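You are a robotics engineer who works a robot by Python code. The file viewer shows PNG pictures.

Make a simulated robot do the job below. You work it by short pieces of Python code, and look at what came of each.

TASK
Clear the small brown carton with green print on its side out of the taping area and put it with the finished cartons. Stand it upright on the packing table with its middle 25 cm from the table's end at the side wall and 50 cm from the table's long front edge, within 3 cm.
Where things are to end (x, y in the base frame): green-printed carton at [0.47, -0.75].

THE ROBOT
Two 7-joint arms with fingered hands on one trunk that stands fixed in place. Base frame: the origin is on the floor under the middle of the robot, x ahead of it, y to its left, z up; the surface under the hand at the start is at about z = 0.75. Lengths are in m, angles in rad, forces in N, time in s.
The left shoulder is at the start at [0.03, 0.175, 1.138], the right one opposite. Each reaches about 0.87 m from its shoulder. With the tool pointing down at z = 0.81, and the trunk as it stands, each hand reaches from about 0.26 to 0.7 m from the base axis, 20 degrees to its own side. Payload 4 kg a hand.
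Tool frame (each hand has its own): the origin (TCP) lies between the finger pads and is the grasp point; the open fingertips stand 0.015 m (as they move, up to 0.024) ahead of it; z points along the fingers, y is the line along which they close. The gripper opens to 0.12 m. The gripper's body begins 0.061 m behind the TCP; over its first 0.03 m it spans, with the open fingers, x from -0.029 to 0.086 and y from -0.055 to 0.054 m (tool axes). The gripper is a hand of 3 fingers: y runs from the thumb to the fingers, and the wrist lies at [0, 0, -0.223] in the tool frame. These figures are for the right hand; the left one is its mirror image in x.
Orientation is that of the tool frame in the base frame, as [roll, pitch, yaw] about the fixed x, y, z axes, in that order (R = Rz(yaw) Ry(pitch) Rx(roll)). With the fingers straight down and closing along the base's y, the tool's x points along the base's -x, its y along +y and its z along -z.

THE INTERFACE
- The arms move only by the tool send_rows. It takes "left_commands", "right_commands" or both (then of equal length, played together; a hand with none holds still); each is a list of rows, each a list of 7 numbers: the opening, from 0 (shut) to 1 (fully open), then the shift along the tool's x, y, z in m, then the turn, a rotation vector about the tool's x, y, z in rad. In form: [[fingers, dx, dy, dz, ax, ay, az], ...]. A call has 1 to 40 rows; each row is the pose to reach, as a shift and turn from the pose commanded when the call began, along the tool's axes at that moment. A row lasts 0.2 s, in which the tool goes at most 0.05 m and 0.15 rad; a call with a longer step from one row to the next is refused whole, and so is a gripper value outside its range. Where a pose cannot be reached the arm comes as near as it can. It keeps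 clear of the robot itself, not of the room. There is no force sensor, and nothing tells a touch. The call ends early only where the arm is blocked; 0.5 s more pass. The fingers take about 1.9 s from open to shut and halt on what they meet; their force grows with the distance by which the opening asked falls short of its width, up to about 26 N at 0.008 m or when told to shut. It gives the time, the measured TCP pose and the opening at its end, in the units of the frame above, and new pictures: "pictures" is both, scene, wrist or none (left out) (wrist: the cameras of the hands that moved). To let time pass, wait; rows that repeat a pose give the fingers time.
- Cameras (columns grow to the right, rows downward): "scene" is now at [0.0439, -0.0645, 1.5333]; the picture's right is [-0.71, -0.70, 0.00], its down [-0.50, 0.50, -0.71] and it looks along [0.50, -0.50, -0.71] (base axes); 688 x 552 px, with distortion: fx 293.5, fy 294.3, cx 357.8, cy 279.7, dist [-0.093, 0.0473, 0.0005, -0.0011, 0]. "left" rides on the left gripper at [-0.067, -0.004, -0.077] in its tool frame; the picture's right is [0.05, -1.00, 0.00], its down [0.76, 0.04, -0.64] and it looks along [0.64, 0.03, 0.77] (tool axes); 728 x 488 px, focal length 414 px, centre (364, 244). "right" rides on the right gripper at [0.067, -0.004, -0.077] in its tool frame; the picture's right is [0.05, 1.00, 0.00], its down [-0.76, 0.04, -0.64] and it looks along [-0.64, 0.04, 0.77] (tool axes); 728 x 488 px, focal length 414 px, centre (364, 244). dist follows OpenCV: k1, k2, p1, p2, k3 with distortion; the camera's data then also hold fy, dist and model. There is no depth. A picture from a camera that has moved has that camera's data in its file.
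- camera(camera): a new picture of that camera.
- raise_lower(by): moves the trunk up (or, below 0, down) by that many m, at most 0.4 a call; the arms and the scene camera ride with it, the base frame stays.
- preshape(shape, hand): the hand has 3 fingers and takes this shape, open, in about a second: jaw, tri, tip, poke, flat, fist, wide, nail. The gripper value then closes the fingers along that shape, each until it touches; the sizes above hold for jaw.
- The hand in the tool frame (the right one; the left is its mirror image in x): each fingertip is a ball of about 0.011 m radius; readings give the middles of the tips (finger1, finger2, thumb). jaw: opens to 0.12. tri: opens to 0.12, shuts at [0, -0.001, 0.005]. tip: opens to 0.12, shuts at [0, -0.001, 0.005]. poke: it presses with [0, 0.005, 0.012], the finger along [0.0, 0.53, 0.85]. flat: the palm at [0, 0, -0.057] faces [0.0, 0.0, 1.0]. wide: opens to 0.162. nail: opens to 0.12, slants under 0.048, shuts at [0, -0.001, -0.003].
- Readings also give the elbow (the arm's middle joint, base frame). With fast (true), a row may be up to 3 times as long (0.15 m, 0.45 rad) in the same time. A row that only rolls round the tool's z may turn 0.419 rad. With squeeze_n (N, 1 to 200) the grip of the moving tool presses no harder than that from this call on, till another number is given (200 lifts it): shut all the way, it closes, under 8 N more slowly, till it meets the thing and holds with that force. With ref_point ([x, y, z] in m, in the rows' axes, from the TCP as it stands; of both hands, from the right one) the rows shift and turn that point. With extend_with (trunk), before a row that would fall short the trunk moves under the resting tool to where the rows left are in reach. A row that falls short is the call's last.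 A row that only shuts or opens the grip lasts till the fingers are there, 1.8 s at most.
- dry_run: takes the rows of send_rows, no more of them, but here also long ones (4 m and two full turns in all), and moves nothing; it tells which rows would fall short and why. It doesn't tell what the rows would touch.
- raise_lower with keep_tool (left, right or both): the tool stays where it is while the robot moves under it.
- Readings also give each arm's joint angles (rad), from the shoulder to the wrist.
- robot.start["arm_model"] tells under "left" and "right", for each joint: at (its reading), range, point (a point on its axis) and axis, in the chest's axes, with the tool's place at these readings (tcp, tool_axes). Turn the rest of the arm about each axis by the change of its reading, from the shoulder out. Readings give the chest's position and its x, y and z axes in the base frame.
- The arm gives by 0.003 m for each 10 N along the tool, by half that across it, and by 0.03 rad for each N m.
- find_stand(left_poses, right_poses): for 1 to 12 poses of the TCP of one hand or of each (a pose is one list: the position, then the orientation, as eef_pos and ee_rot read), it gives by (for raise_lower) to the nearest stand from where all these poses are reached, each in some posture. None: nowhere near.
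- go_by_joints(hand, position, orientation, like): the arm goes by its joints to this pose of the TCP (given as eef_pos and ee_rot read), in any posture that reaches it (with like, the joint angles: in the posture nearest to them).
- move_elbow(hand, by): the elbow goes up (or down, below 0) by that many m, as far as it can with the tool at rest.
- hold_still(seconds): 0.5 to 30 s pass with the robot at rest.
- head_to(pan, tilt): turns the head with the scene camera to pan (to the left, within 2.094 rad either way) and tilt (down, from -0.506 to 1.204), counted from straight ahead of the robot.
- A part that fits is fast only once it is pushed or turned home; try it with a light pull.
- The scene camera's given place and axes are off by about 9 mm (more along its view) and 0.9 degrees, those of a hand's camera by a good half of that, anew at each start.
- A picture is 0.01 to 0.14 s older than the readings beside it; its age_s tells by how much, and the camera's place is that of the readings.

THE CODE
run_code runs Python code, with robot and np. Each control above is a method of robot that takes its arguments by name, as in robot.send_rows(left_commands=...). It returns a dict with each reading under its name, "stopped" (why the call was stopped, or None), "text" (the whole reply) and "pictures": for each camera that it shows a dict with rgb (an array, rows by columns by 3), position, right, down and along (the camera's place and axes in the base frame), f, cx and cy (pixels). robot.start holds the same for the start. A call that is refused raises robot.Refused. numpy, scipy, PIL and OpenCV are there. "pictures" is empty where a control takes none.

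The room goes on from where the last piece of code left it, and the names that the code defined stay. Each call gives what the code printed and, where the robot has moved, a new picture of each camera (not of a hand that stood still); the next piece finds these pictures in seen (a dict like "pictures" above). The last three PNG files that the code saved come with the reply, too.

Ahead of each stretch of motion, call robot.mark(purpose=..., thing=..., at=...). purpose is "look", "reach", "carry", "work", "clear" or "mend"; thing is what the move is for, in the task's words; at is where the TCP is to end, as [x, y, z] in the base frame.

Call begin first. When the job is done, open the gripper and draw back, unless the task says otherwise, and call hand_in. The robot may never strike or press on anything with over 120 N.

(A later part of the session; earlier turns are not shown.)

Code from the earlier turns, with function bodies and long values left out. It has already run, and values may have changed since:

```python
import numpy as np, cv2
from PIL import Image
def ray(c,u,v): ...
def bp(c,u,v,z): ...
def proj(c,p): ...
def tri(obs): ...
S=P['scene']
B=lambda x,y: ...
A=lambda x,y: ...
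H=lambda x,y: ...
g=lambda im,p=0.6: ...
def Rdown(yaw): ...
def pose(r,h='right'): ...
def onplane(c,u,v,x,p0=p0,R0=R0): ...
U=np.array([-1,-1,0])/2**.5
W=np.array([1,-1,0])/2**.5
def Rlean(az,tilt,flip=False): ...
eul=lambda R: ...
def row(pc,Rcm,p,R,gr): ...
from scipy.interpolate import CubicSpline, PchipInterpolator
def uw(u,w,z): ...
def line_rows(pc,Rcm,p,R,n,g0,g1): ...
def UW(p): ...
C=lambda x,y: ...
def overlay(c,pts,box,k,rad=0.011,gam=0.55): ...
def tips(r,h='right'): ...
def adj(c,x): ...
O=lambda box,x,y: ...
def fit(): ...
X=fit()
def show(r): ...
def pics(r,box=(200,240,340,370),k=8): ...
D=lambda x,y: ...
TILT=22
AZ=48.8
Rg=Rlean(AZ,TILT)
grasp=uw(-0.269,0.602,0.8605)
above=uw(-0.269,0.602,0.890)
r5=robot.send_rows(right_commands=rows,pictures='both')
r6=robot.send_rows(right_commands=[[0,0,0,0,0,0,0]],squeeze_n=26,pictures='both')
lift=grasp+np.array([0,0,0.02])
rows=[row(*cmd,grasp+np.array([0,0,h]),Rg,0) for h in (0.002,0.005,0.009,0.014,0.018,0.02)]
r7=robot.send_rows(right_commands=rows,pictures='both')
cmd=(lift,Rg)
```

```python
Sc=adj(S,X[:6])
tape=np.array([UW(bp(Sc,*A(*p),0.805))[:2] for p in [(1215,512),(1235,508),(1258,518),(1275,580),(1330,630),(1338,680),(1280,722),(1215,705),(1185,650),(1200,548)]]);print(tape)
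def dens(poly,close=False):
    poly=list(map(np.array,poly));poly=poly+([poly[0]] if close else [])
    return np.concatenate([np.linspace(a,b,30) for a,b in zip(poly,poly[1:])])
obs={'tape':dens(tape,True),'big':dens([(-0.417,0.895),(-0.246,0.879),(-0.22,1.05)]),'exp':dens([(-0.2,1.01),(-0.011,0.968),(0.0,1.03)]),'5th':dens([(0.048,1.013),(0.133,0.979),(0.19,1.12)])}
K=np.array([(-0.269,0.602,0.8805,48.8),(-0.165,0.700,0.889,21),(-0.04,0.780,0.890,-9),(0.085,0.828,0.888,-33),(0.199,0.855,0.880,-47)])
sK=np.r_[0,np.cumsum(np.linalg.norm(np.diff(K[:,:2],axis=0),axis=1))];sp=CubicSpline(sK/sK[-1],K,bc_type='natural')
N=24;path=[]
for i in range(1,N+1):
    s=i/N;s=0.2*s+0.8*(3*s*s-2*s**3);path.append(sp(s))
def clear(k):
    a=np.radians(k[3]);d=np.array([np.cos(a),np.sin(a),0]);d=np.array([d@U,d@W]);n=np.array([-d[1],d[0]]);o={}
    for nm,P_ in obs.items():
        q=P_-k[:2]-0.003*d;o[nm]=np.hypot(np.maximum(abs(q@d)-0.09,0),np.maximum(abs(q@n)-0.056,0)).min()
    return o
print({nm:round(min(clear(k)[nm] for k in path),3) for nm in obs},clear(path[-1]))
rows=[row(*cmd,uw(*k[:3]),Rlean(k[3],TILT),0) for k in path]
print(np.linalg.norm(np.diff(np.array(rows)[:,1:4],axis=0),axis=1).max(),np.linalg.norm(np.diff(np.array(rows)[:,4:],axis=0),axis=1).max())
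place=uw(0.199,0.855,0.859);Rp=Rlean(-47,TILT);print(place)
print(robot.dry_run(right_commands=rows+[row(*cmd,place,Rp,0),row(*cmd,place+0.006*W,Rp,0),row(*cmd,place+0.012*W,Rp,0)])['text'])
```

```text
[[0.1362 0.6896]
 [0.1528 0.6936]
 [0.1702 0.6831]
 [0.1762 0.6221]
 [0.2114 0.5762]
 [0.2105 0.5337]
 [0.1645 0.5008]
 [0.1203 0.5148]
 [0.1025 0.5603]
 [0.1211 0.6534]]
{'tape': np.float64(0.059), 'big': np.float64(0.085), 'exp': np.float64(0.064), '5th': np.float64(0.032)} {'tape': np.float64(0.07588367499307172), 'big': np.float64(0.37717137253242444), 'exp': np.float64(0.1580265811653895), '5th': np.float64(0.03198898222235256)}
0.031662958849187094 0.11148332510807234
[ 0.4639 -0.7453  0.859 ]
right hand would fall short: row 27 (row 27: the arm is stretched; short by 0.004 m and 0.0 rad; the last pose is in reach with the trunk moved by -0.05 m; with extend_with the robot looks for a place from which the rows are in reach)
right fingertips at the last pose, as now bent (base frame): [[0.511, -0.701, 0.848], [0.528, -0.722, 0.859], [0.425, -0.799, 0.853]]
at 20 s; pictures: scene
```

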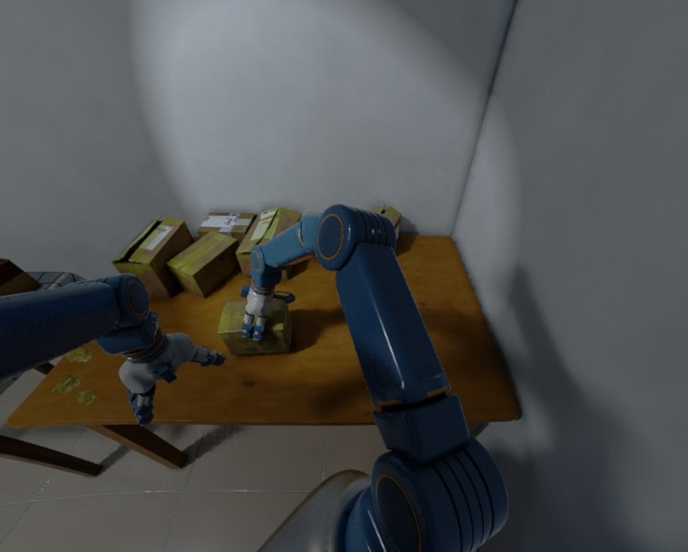

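```python
K[-1,1]=0.8535
sp=CubicSpline(sK/sK[-1],K,bc_type='natural');path=[]
for i in range(1,N+1):
    s=i/N;s=0.2*s+0.8*(3*s*s-2*s**3);path.append(sp(s))
rows=[row(*cmd,uw(*k[:3]),Rlean(k[3],TILT),0) for k in path]
hover=uw(*K[-1,:3]);place=uw(K[-1,0],K[-1,1],0.859)
robot.mark(purpose='carry',thing='green-printed carton',at=place.tolist())
r8=robot.send_rows(right_commands=rows,pictures='both');show(r8);cmd=(hover,Rp);pics(r8,(330,190,490,330),7)
print(UW(pose(r8)[0]))
```

```text
t: 25.8
right_eef_pos: [0.4603, -0.744, 0.8783]
right_ee_rot: [3.139, 0.382, 2.317]
right_gripper_width: 0.1119
right_shape: wide
right_fingertips: [[0.0154, 0.0645, 0.0048], [-0.0149, 0.0625, 0.0063], [0.0006, -0.0657, 0.0041]]
right_joint angles: [0.871, 1.094, -0.194, 0.59, 0.024, 0.801, -1.709]
right_elbow: [0.2227, -0.4461, 1.1671]
right joints allow a turn about the tool's z of: [4.887, -1.396]
trunk travel left (down, up): [-0.2, 0.34]
chest position: [0.0003, -0.0003, 1.1386]
chest axes: [[1.0, 0.0, -0.0006], [0.0, 1.0, 0.0004], [0.0006, -0.0004, 1.0]]
head pan, tilt: [-0.794, 0.784] stopped None
[0.2006 0.8516 0.8783]
at 26 s; pictures: scene, right, a.png, b.png
```

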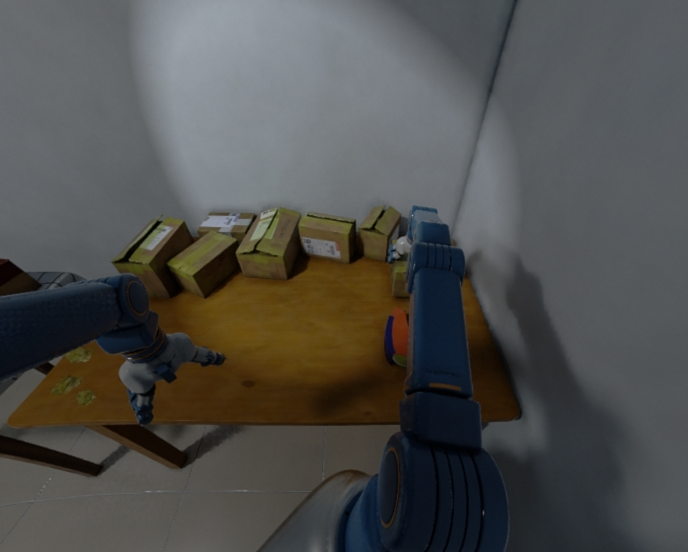

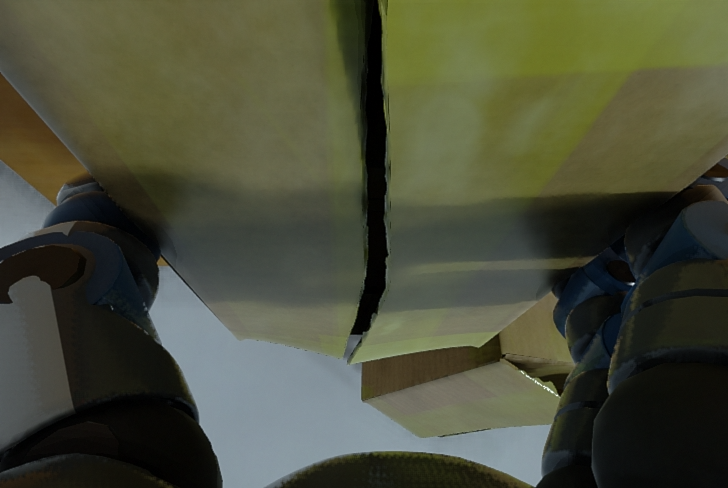

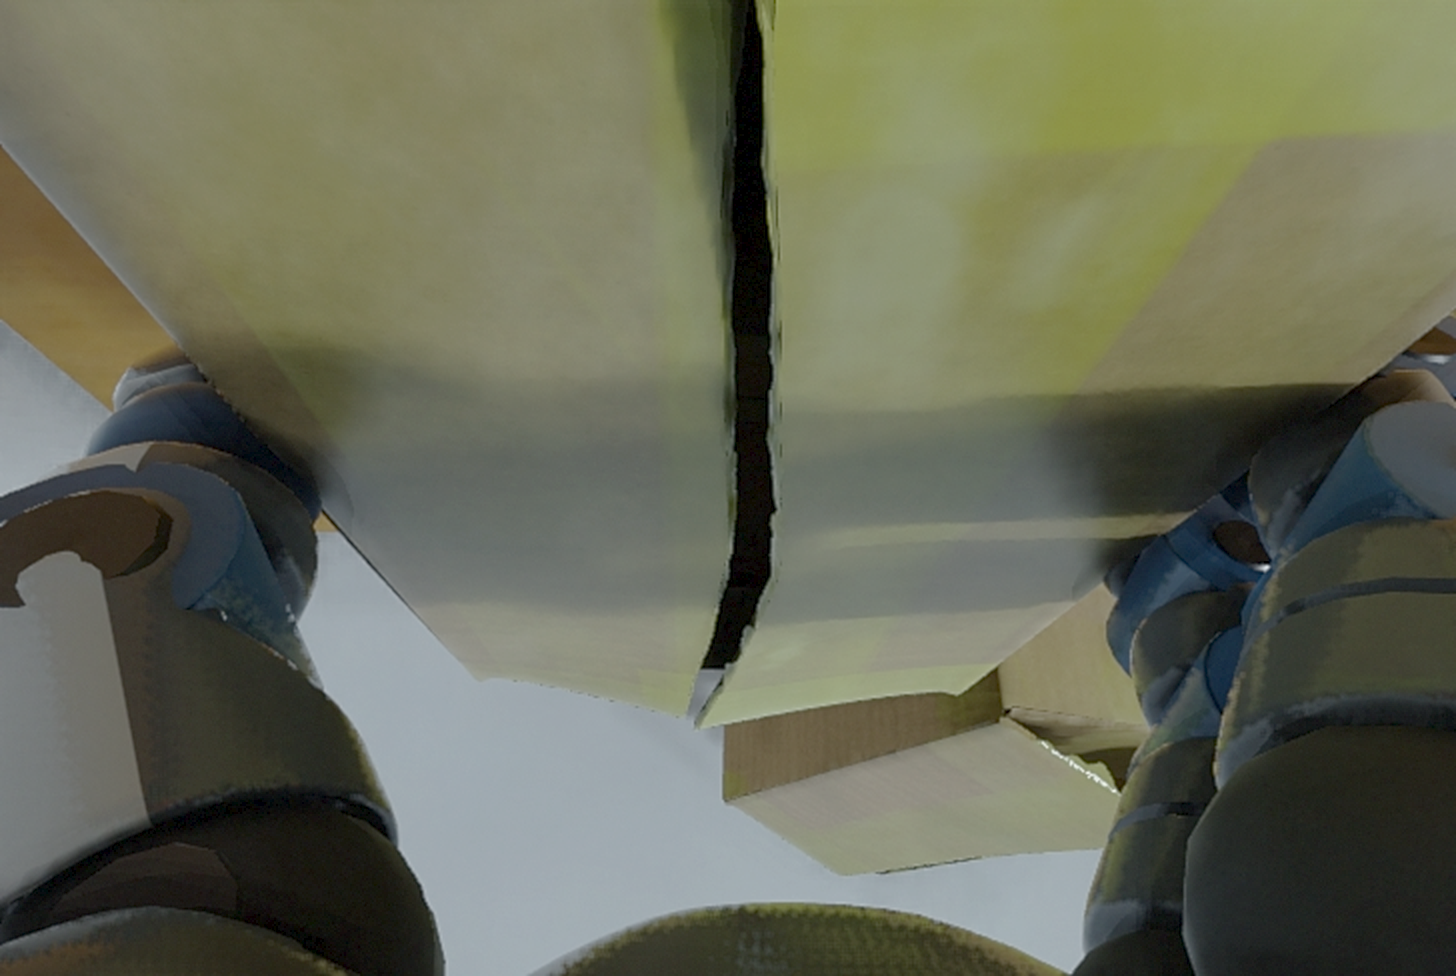

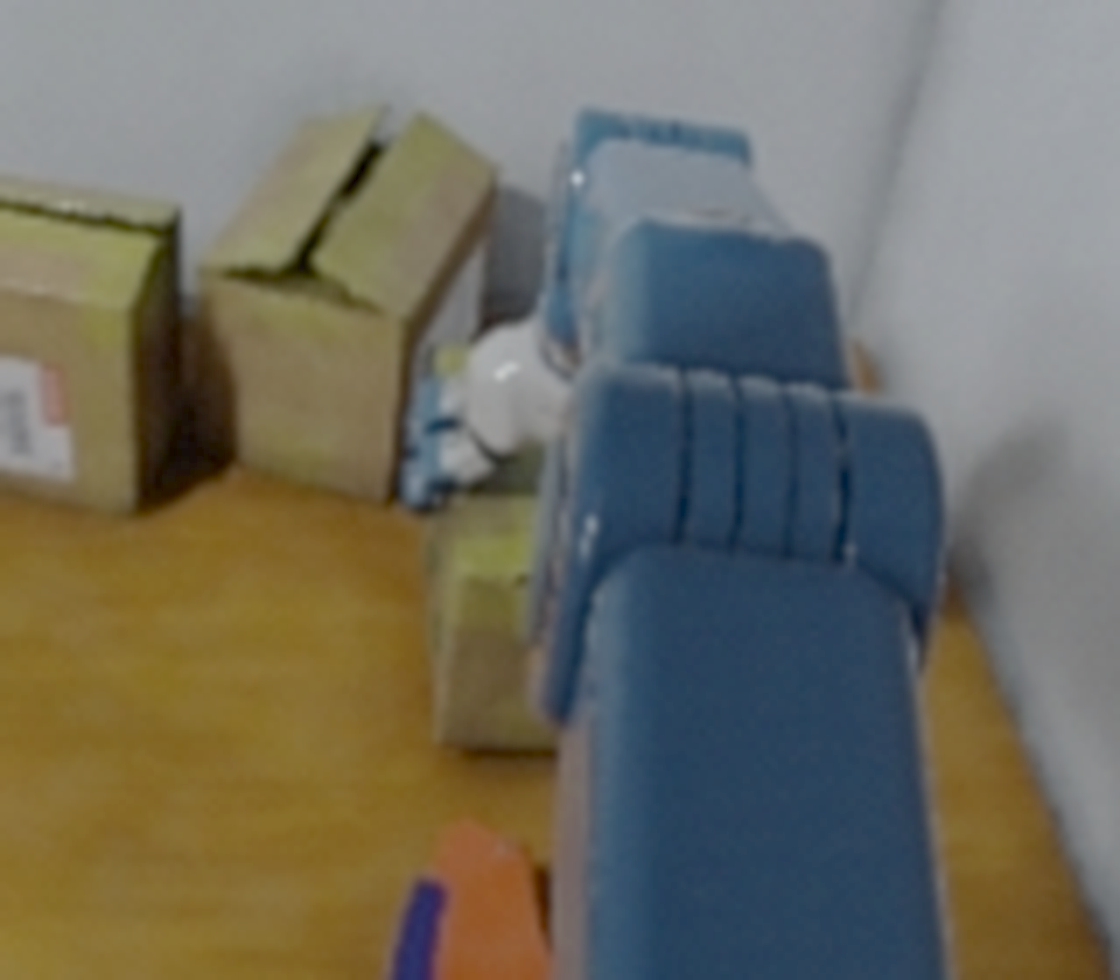

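```python
place=uw(0.198,0.856,0.860)
rows=line_rows(*cmd,place,Rp,5,0,0)
robot.mark(purpose='carry',thing='green-printed carton',at=place.tolist())
r9=robot.send_rows(right_commands=rows);show(r9);cmd=(place,Rp)
print(UW(pose(r9)[0]))
if r9['stopped'] is None and pose(r9)[0][2]<0.8625:
    robot.mark(purpose='clear',thing='green-printed carton',at=place.tolist())
    r10=robot.send_rows(right_commands=[[0.92,0,0,0,0,0,0]],pictures='both');show(r10);pics(r10,(330,190,490,330),7)
```

```text
t: 27.1
right_eef_pos: [0.4637, -0.746, 0.8624]
right_ee_rot: [3.139, 0.386, 2.317]
right_gripper_width: 0.1119
right_shape: wide
right_fingertips: [[0.0154, 0.0645, 0.0048], [-0.0149, 0.0625, 0.0063], [0.0006, -0.0657, 0.0041]]
right_joint angles: [0.881, 1.157, -0.19, 0.513, 0.024, 0.81, -1.705]
right_elbow: [0.225, -0.4414, 1.1498]
right joints allow a turn about the tool's z of: [4.887, -1.396]
trunk travel left (down, up): [-0.2, 0.34]
chest position: [-0.0003, 0.0002, 1.1387]
chest axes: [[1.0, 0.0, -0.0001], [0.0, 1.0, -0.0001], [0.0001, 0.0001, 1.0]]
head pan, tilt: [-0.794, 0.784] stopped None
[0.1996 0.8554 0.8624]
t: 28.8
right_eef_pos: [0.4647, -0.7449, 0.8578]
right_ee_rot: [3.137, 0.384, 2.316]
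right_gripper_width: 0.1495
right_shape: wide
right_fingertips: [[0.0146, 0.0847, -0.0041], [-0.0154, 0.0837, -0.0042], [-0.0002, -0.0852, -0.0074]]
right_joint angles: [0.883, 1.162, -0.19, 0.511, 0.024, 0.81, -1.705]
right_elbow: [0.2289, -0.4455, 1.1465]
right joints allow a turn about the tool's z of: [4.887, -1.396]
trunk travel left (down, up): [-0.2, 0.34]
chest position: [0.0001, -0.0, 1.1386]
chest axes: [[1.0, 0.0, -0.0004], [0.0, 1.0, 0.0001], [0.0004, -0.0001, 1.0]]
head pan, tilt: [-0.794, 0.784] stopped None
at 29 s; pictures: scene, right, a.png, b.png
```

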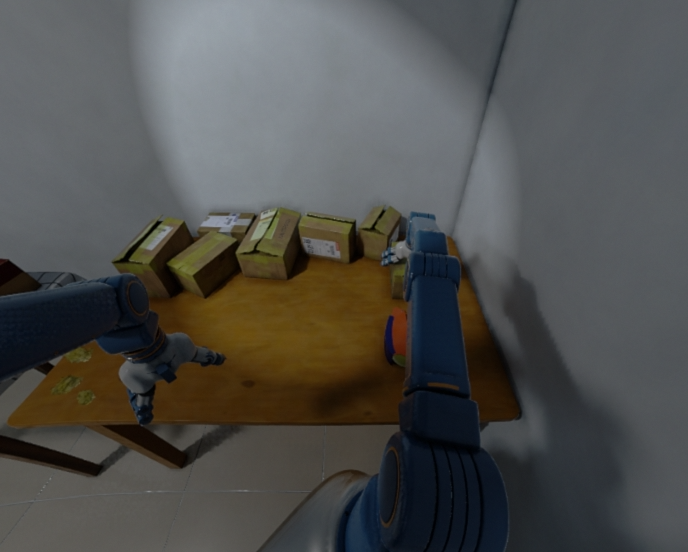

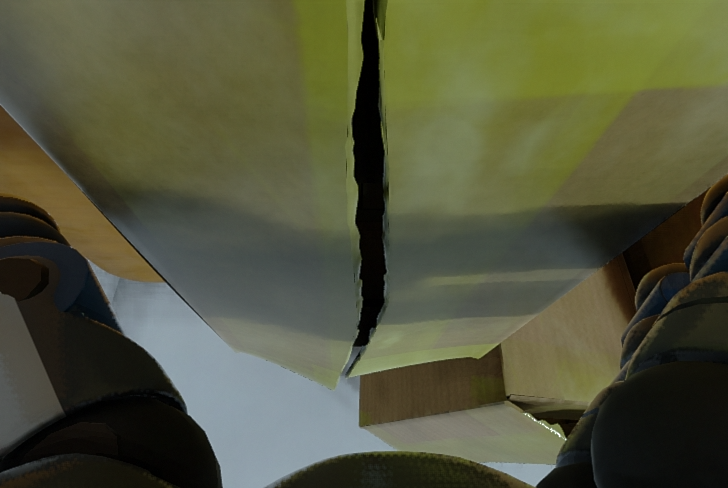

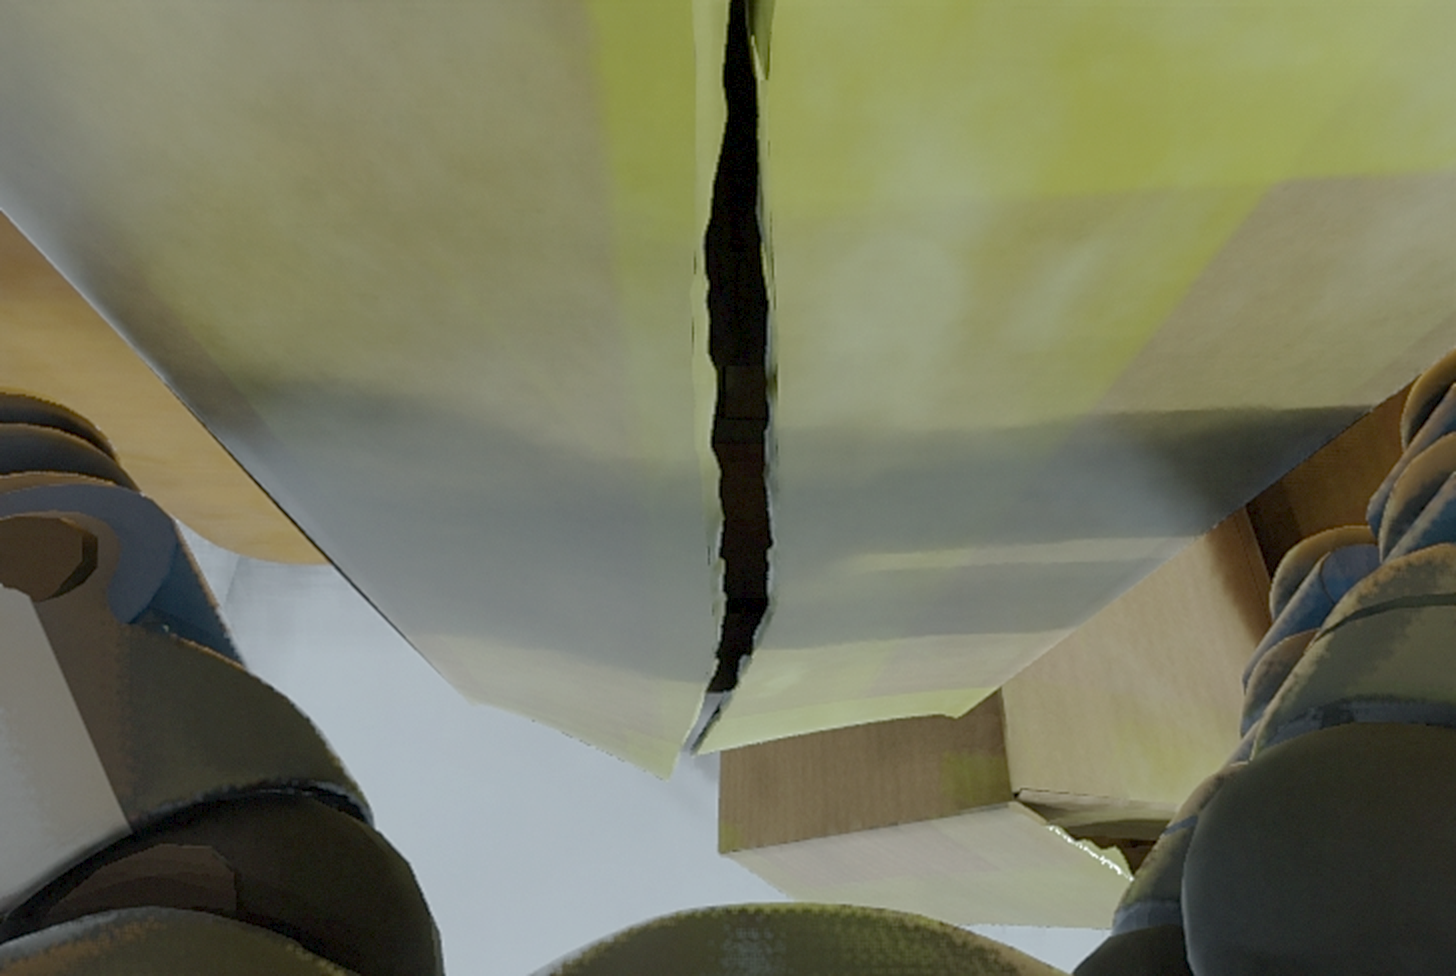

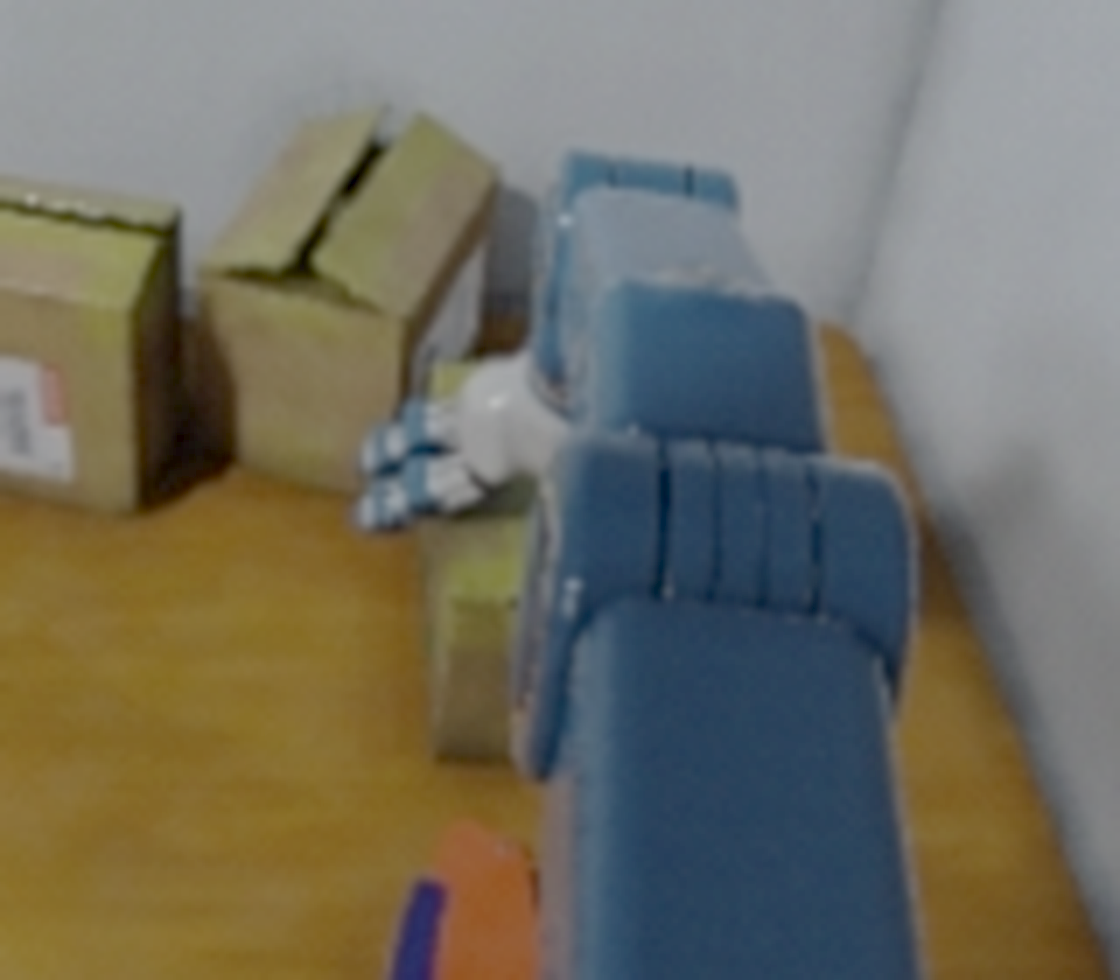

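```python
end=uw(0.192,0.725,0.985);ctrl=uw(0.198,0.835,0.96);rows=[]
for i in range(1,9):
    s=i/8;s=0.4*s+0.6*(3*s*s-2*s**3)
    rows.append(row(*cmd,(1-s)**2*place+2*s*(1-s)*ctrl+s*s*end,Rp,0.92))
robot.mark(purpose='clear',thing='green-printed carton',at=end.tolist())
r11=robot.send_rows(right_commands=rows,pictures='both');show(r11);cmd=(end,Rp);pics(r11,(330,190,490,330),7)
a=S['rgb'].astype(int);b=r11['pictures']['scene']['rgb'].astype(int)
Image.fromarray(np.clip(abs(a-b)*4,0,255).astype('uint8')).resize((1376,1104)).save('c.png')
```

```text
t: 30.9
right_eef_pos: [0.3759, -0.6477, 0.9839]
right_ee_rot: [3.137, 0.384, 2.316]
right_gripper_width: 0.1494
right_shape: wide
right_fingertips: [[0.0146, 0.0847, -0.0041], [-0.0149, 0.0854, -0.0047], [-0.0002, -0.0852, -0.0074]]
right_joint angles: [0.67, 0.454, -0.33, 1.56, -0.003, 0.483, -1.712]
right_elbow: [0.1599, -0.3843, 1.3653]
right joints allow a turn about the tool's z of: [5.585, -1.92]
trunk travel left (down, up): [-0.2, 0.34]
chest position: [-0.0001, -0.0003, 1.1362]
chest axes: [[1.0, 0.0, -0.0006], [0.0, 1.0, 0.0002], [0.0006, -0.0002, 1.0]]
head pan, tilt: [-0.794, 0.784] stopped None
at 31 s; pictures: scene, right, a.png, b.png, c.png
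```

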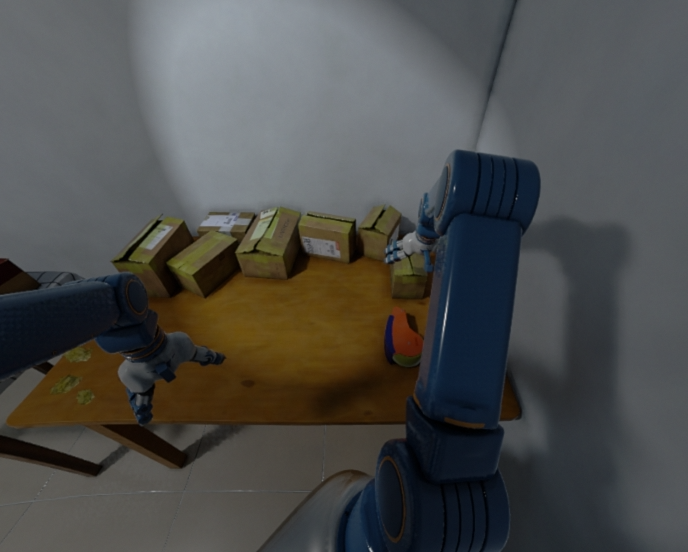

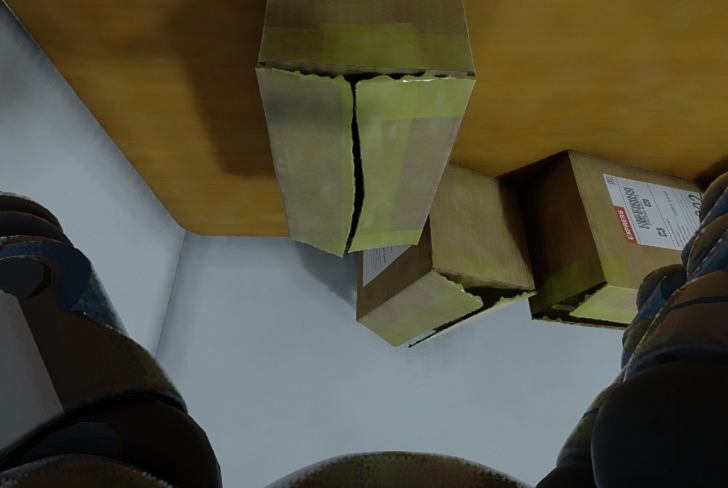

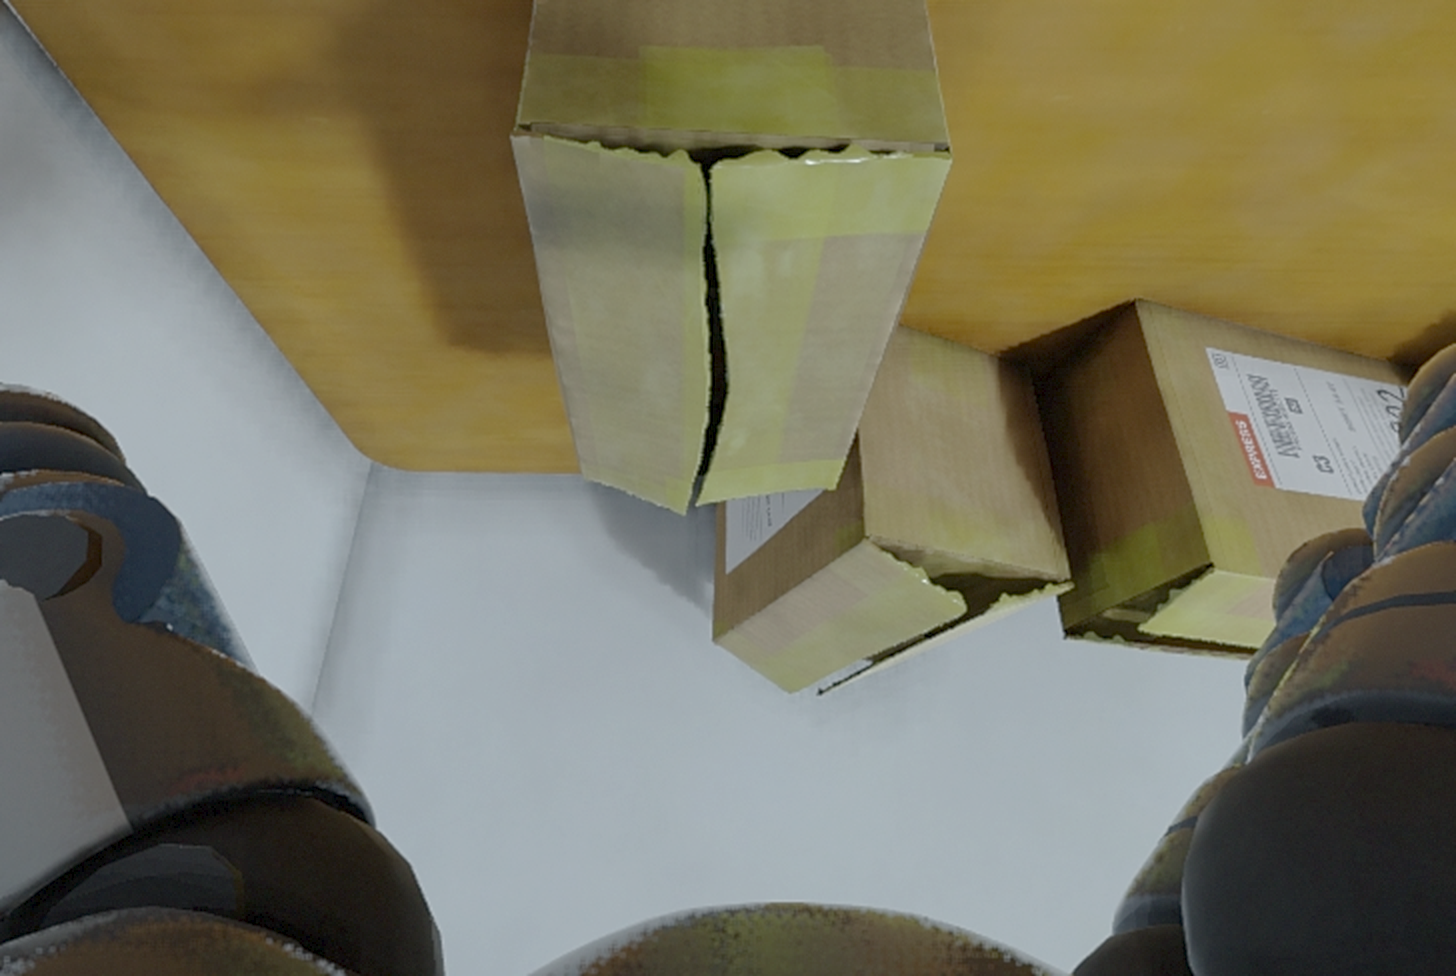

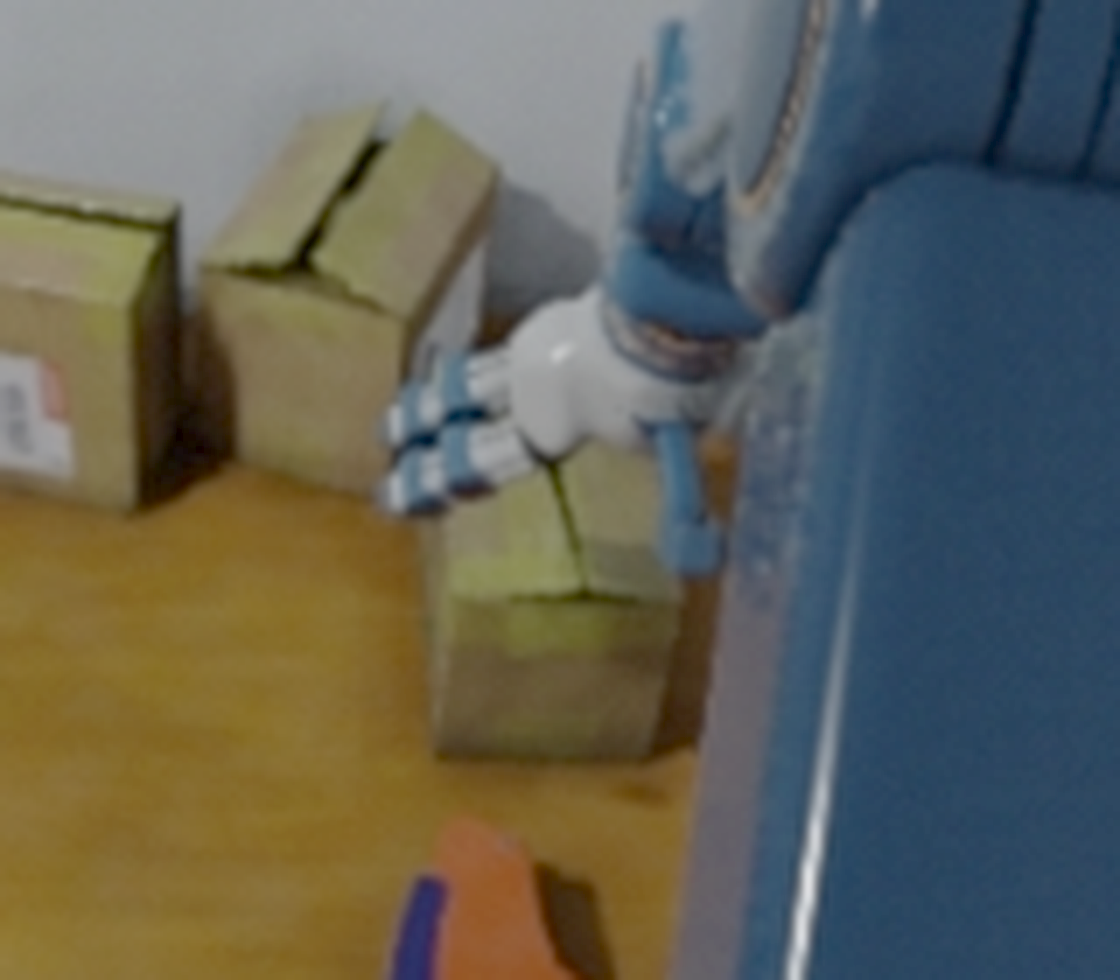

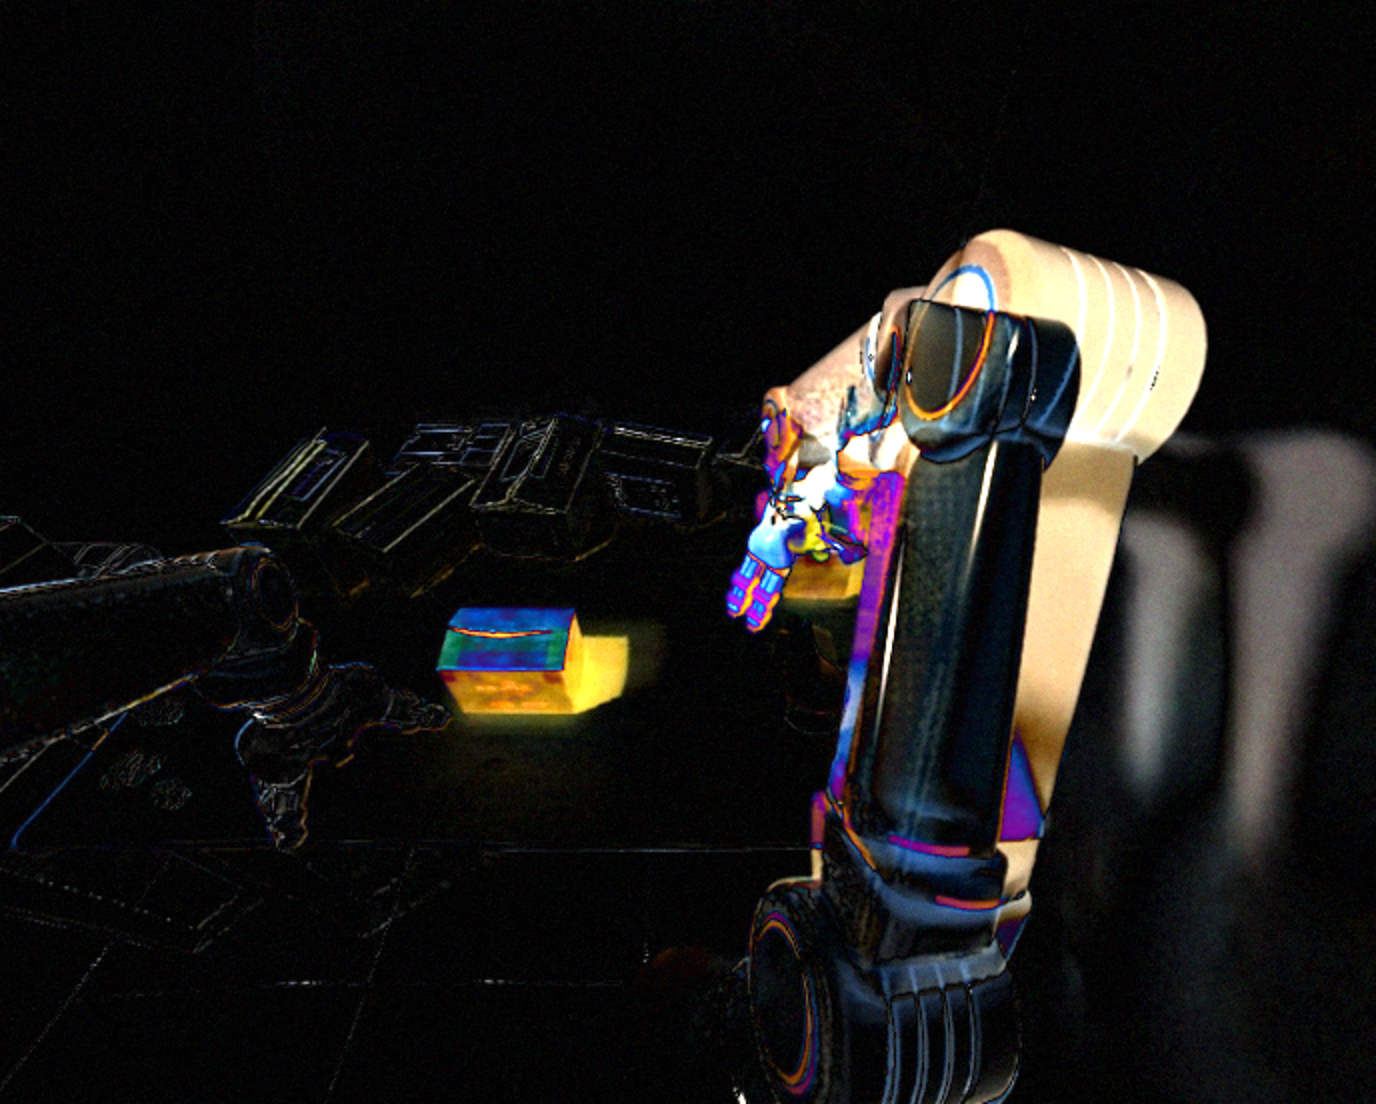

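```python
Rf=adj(r11['pictures']['right'],X[6:12]);Sf=adj(r11['pictures']['scene'],X[:6])
cn=np.array([bp(Rf,*H(*q),0.867) for q in [(511,136),(952,157),(836,488),(583,479)]]);c=cn.mean(0)
endu=np.mean([UW(bp(Rf,*H(*q),X[18]))[0] for q in [(5,0),(200,250),(345,435)]])
print([UW(p) for p in cn]);print('middle',c,'from end',endu-c@U,'from front',c@W-X[19],'off',np.linalg.norm(c[:2]-[.47,-.75]))
E=lambda x,y:(330+x/7-.5,190+y/7-.5)
print('scene near bottom corners',[UW(bp(Sf,*E(*q),X[18])) for q in [(437,757),(647,757)]])
```

```text
[array([0.2481, 0.7704, 0.867 ]), array([0.1419, 0.7745, 0.867 ]), array([0.1495, 0.9465, 0.867 ]), array([0.2569, 0.9422, 0.867 ])]
middle [ 0.4662 -0.7478  0.867 ] from end 0.2545116944170629 from front 0.502477006769852 off 0.0044366047787454425
scene near bottom corners [array([0.1451, 0.7811, 0.7471]), array([0.253 , 0.7802, 0.7471])]
at 31 s; pictures: none, as the robot has not moved
```

Request:
hand_in()

```text
Handed in.
```

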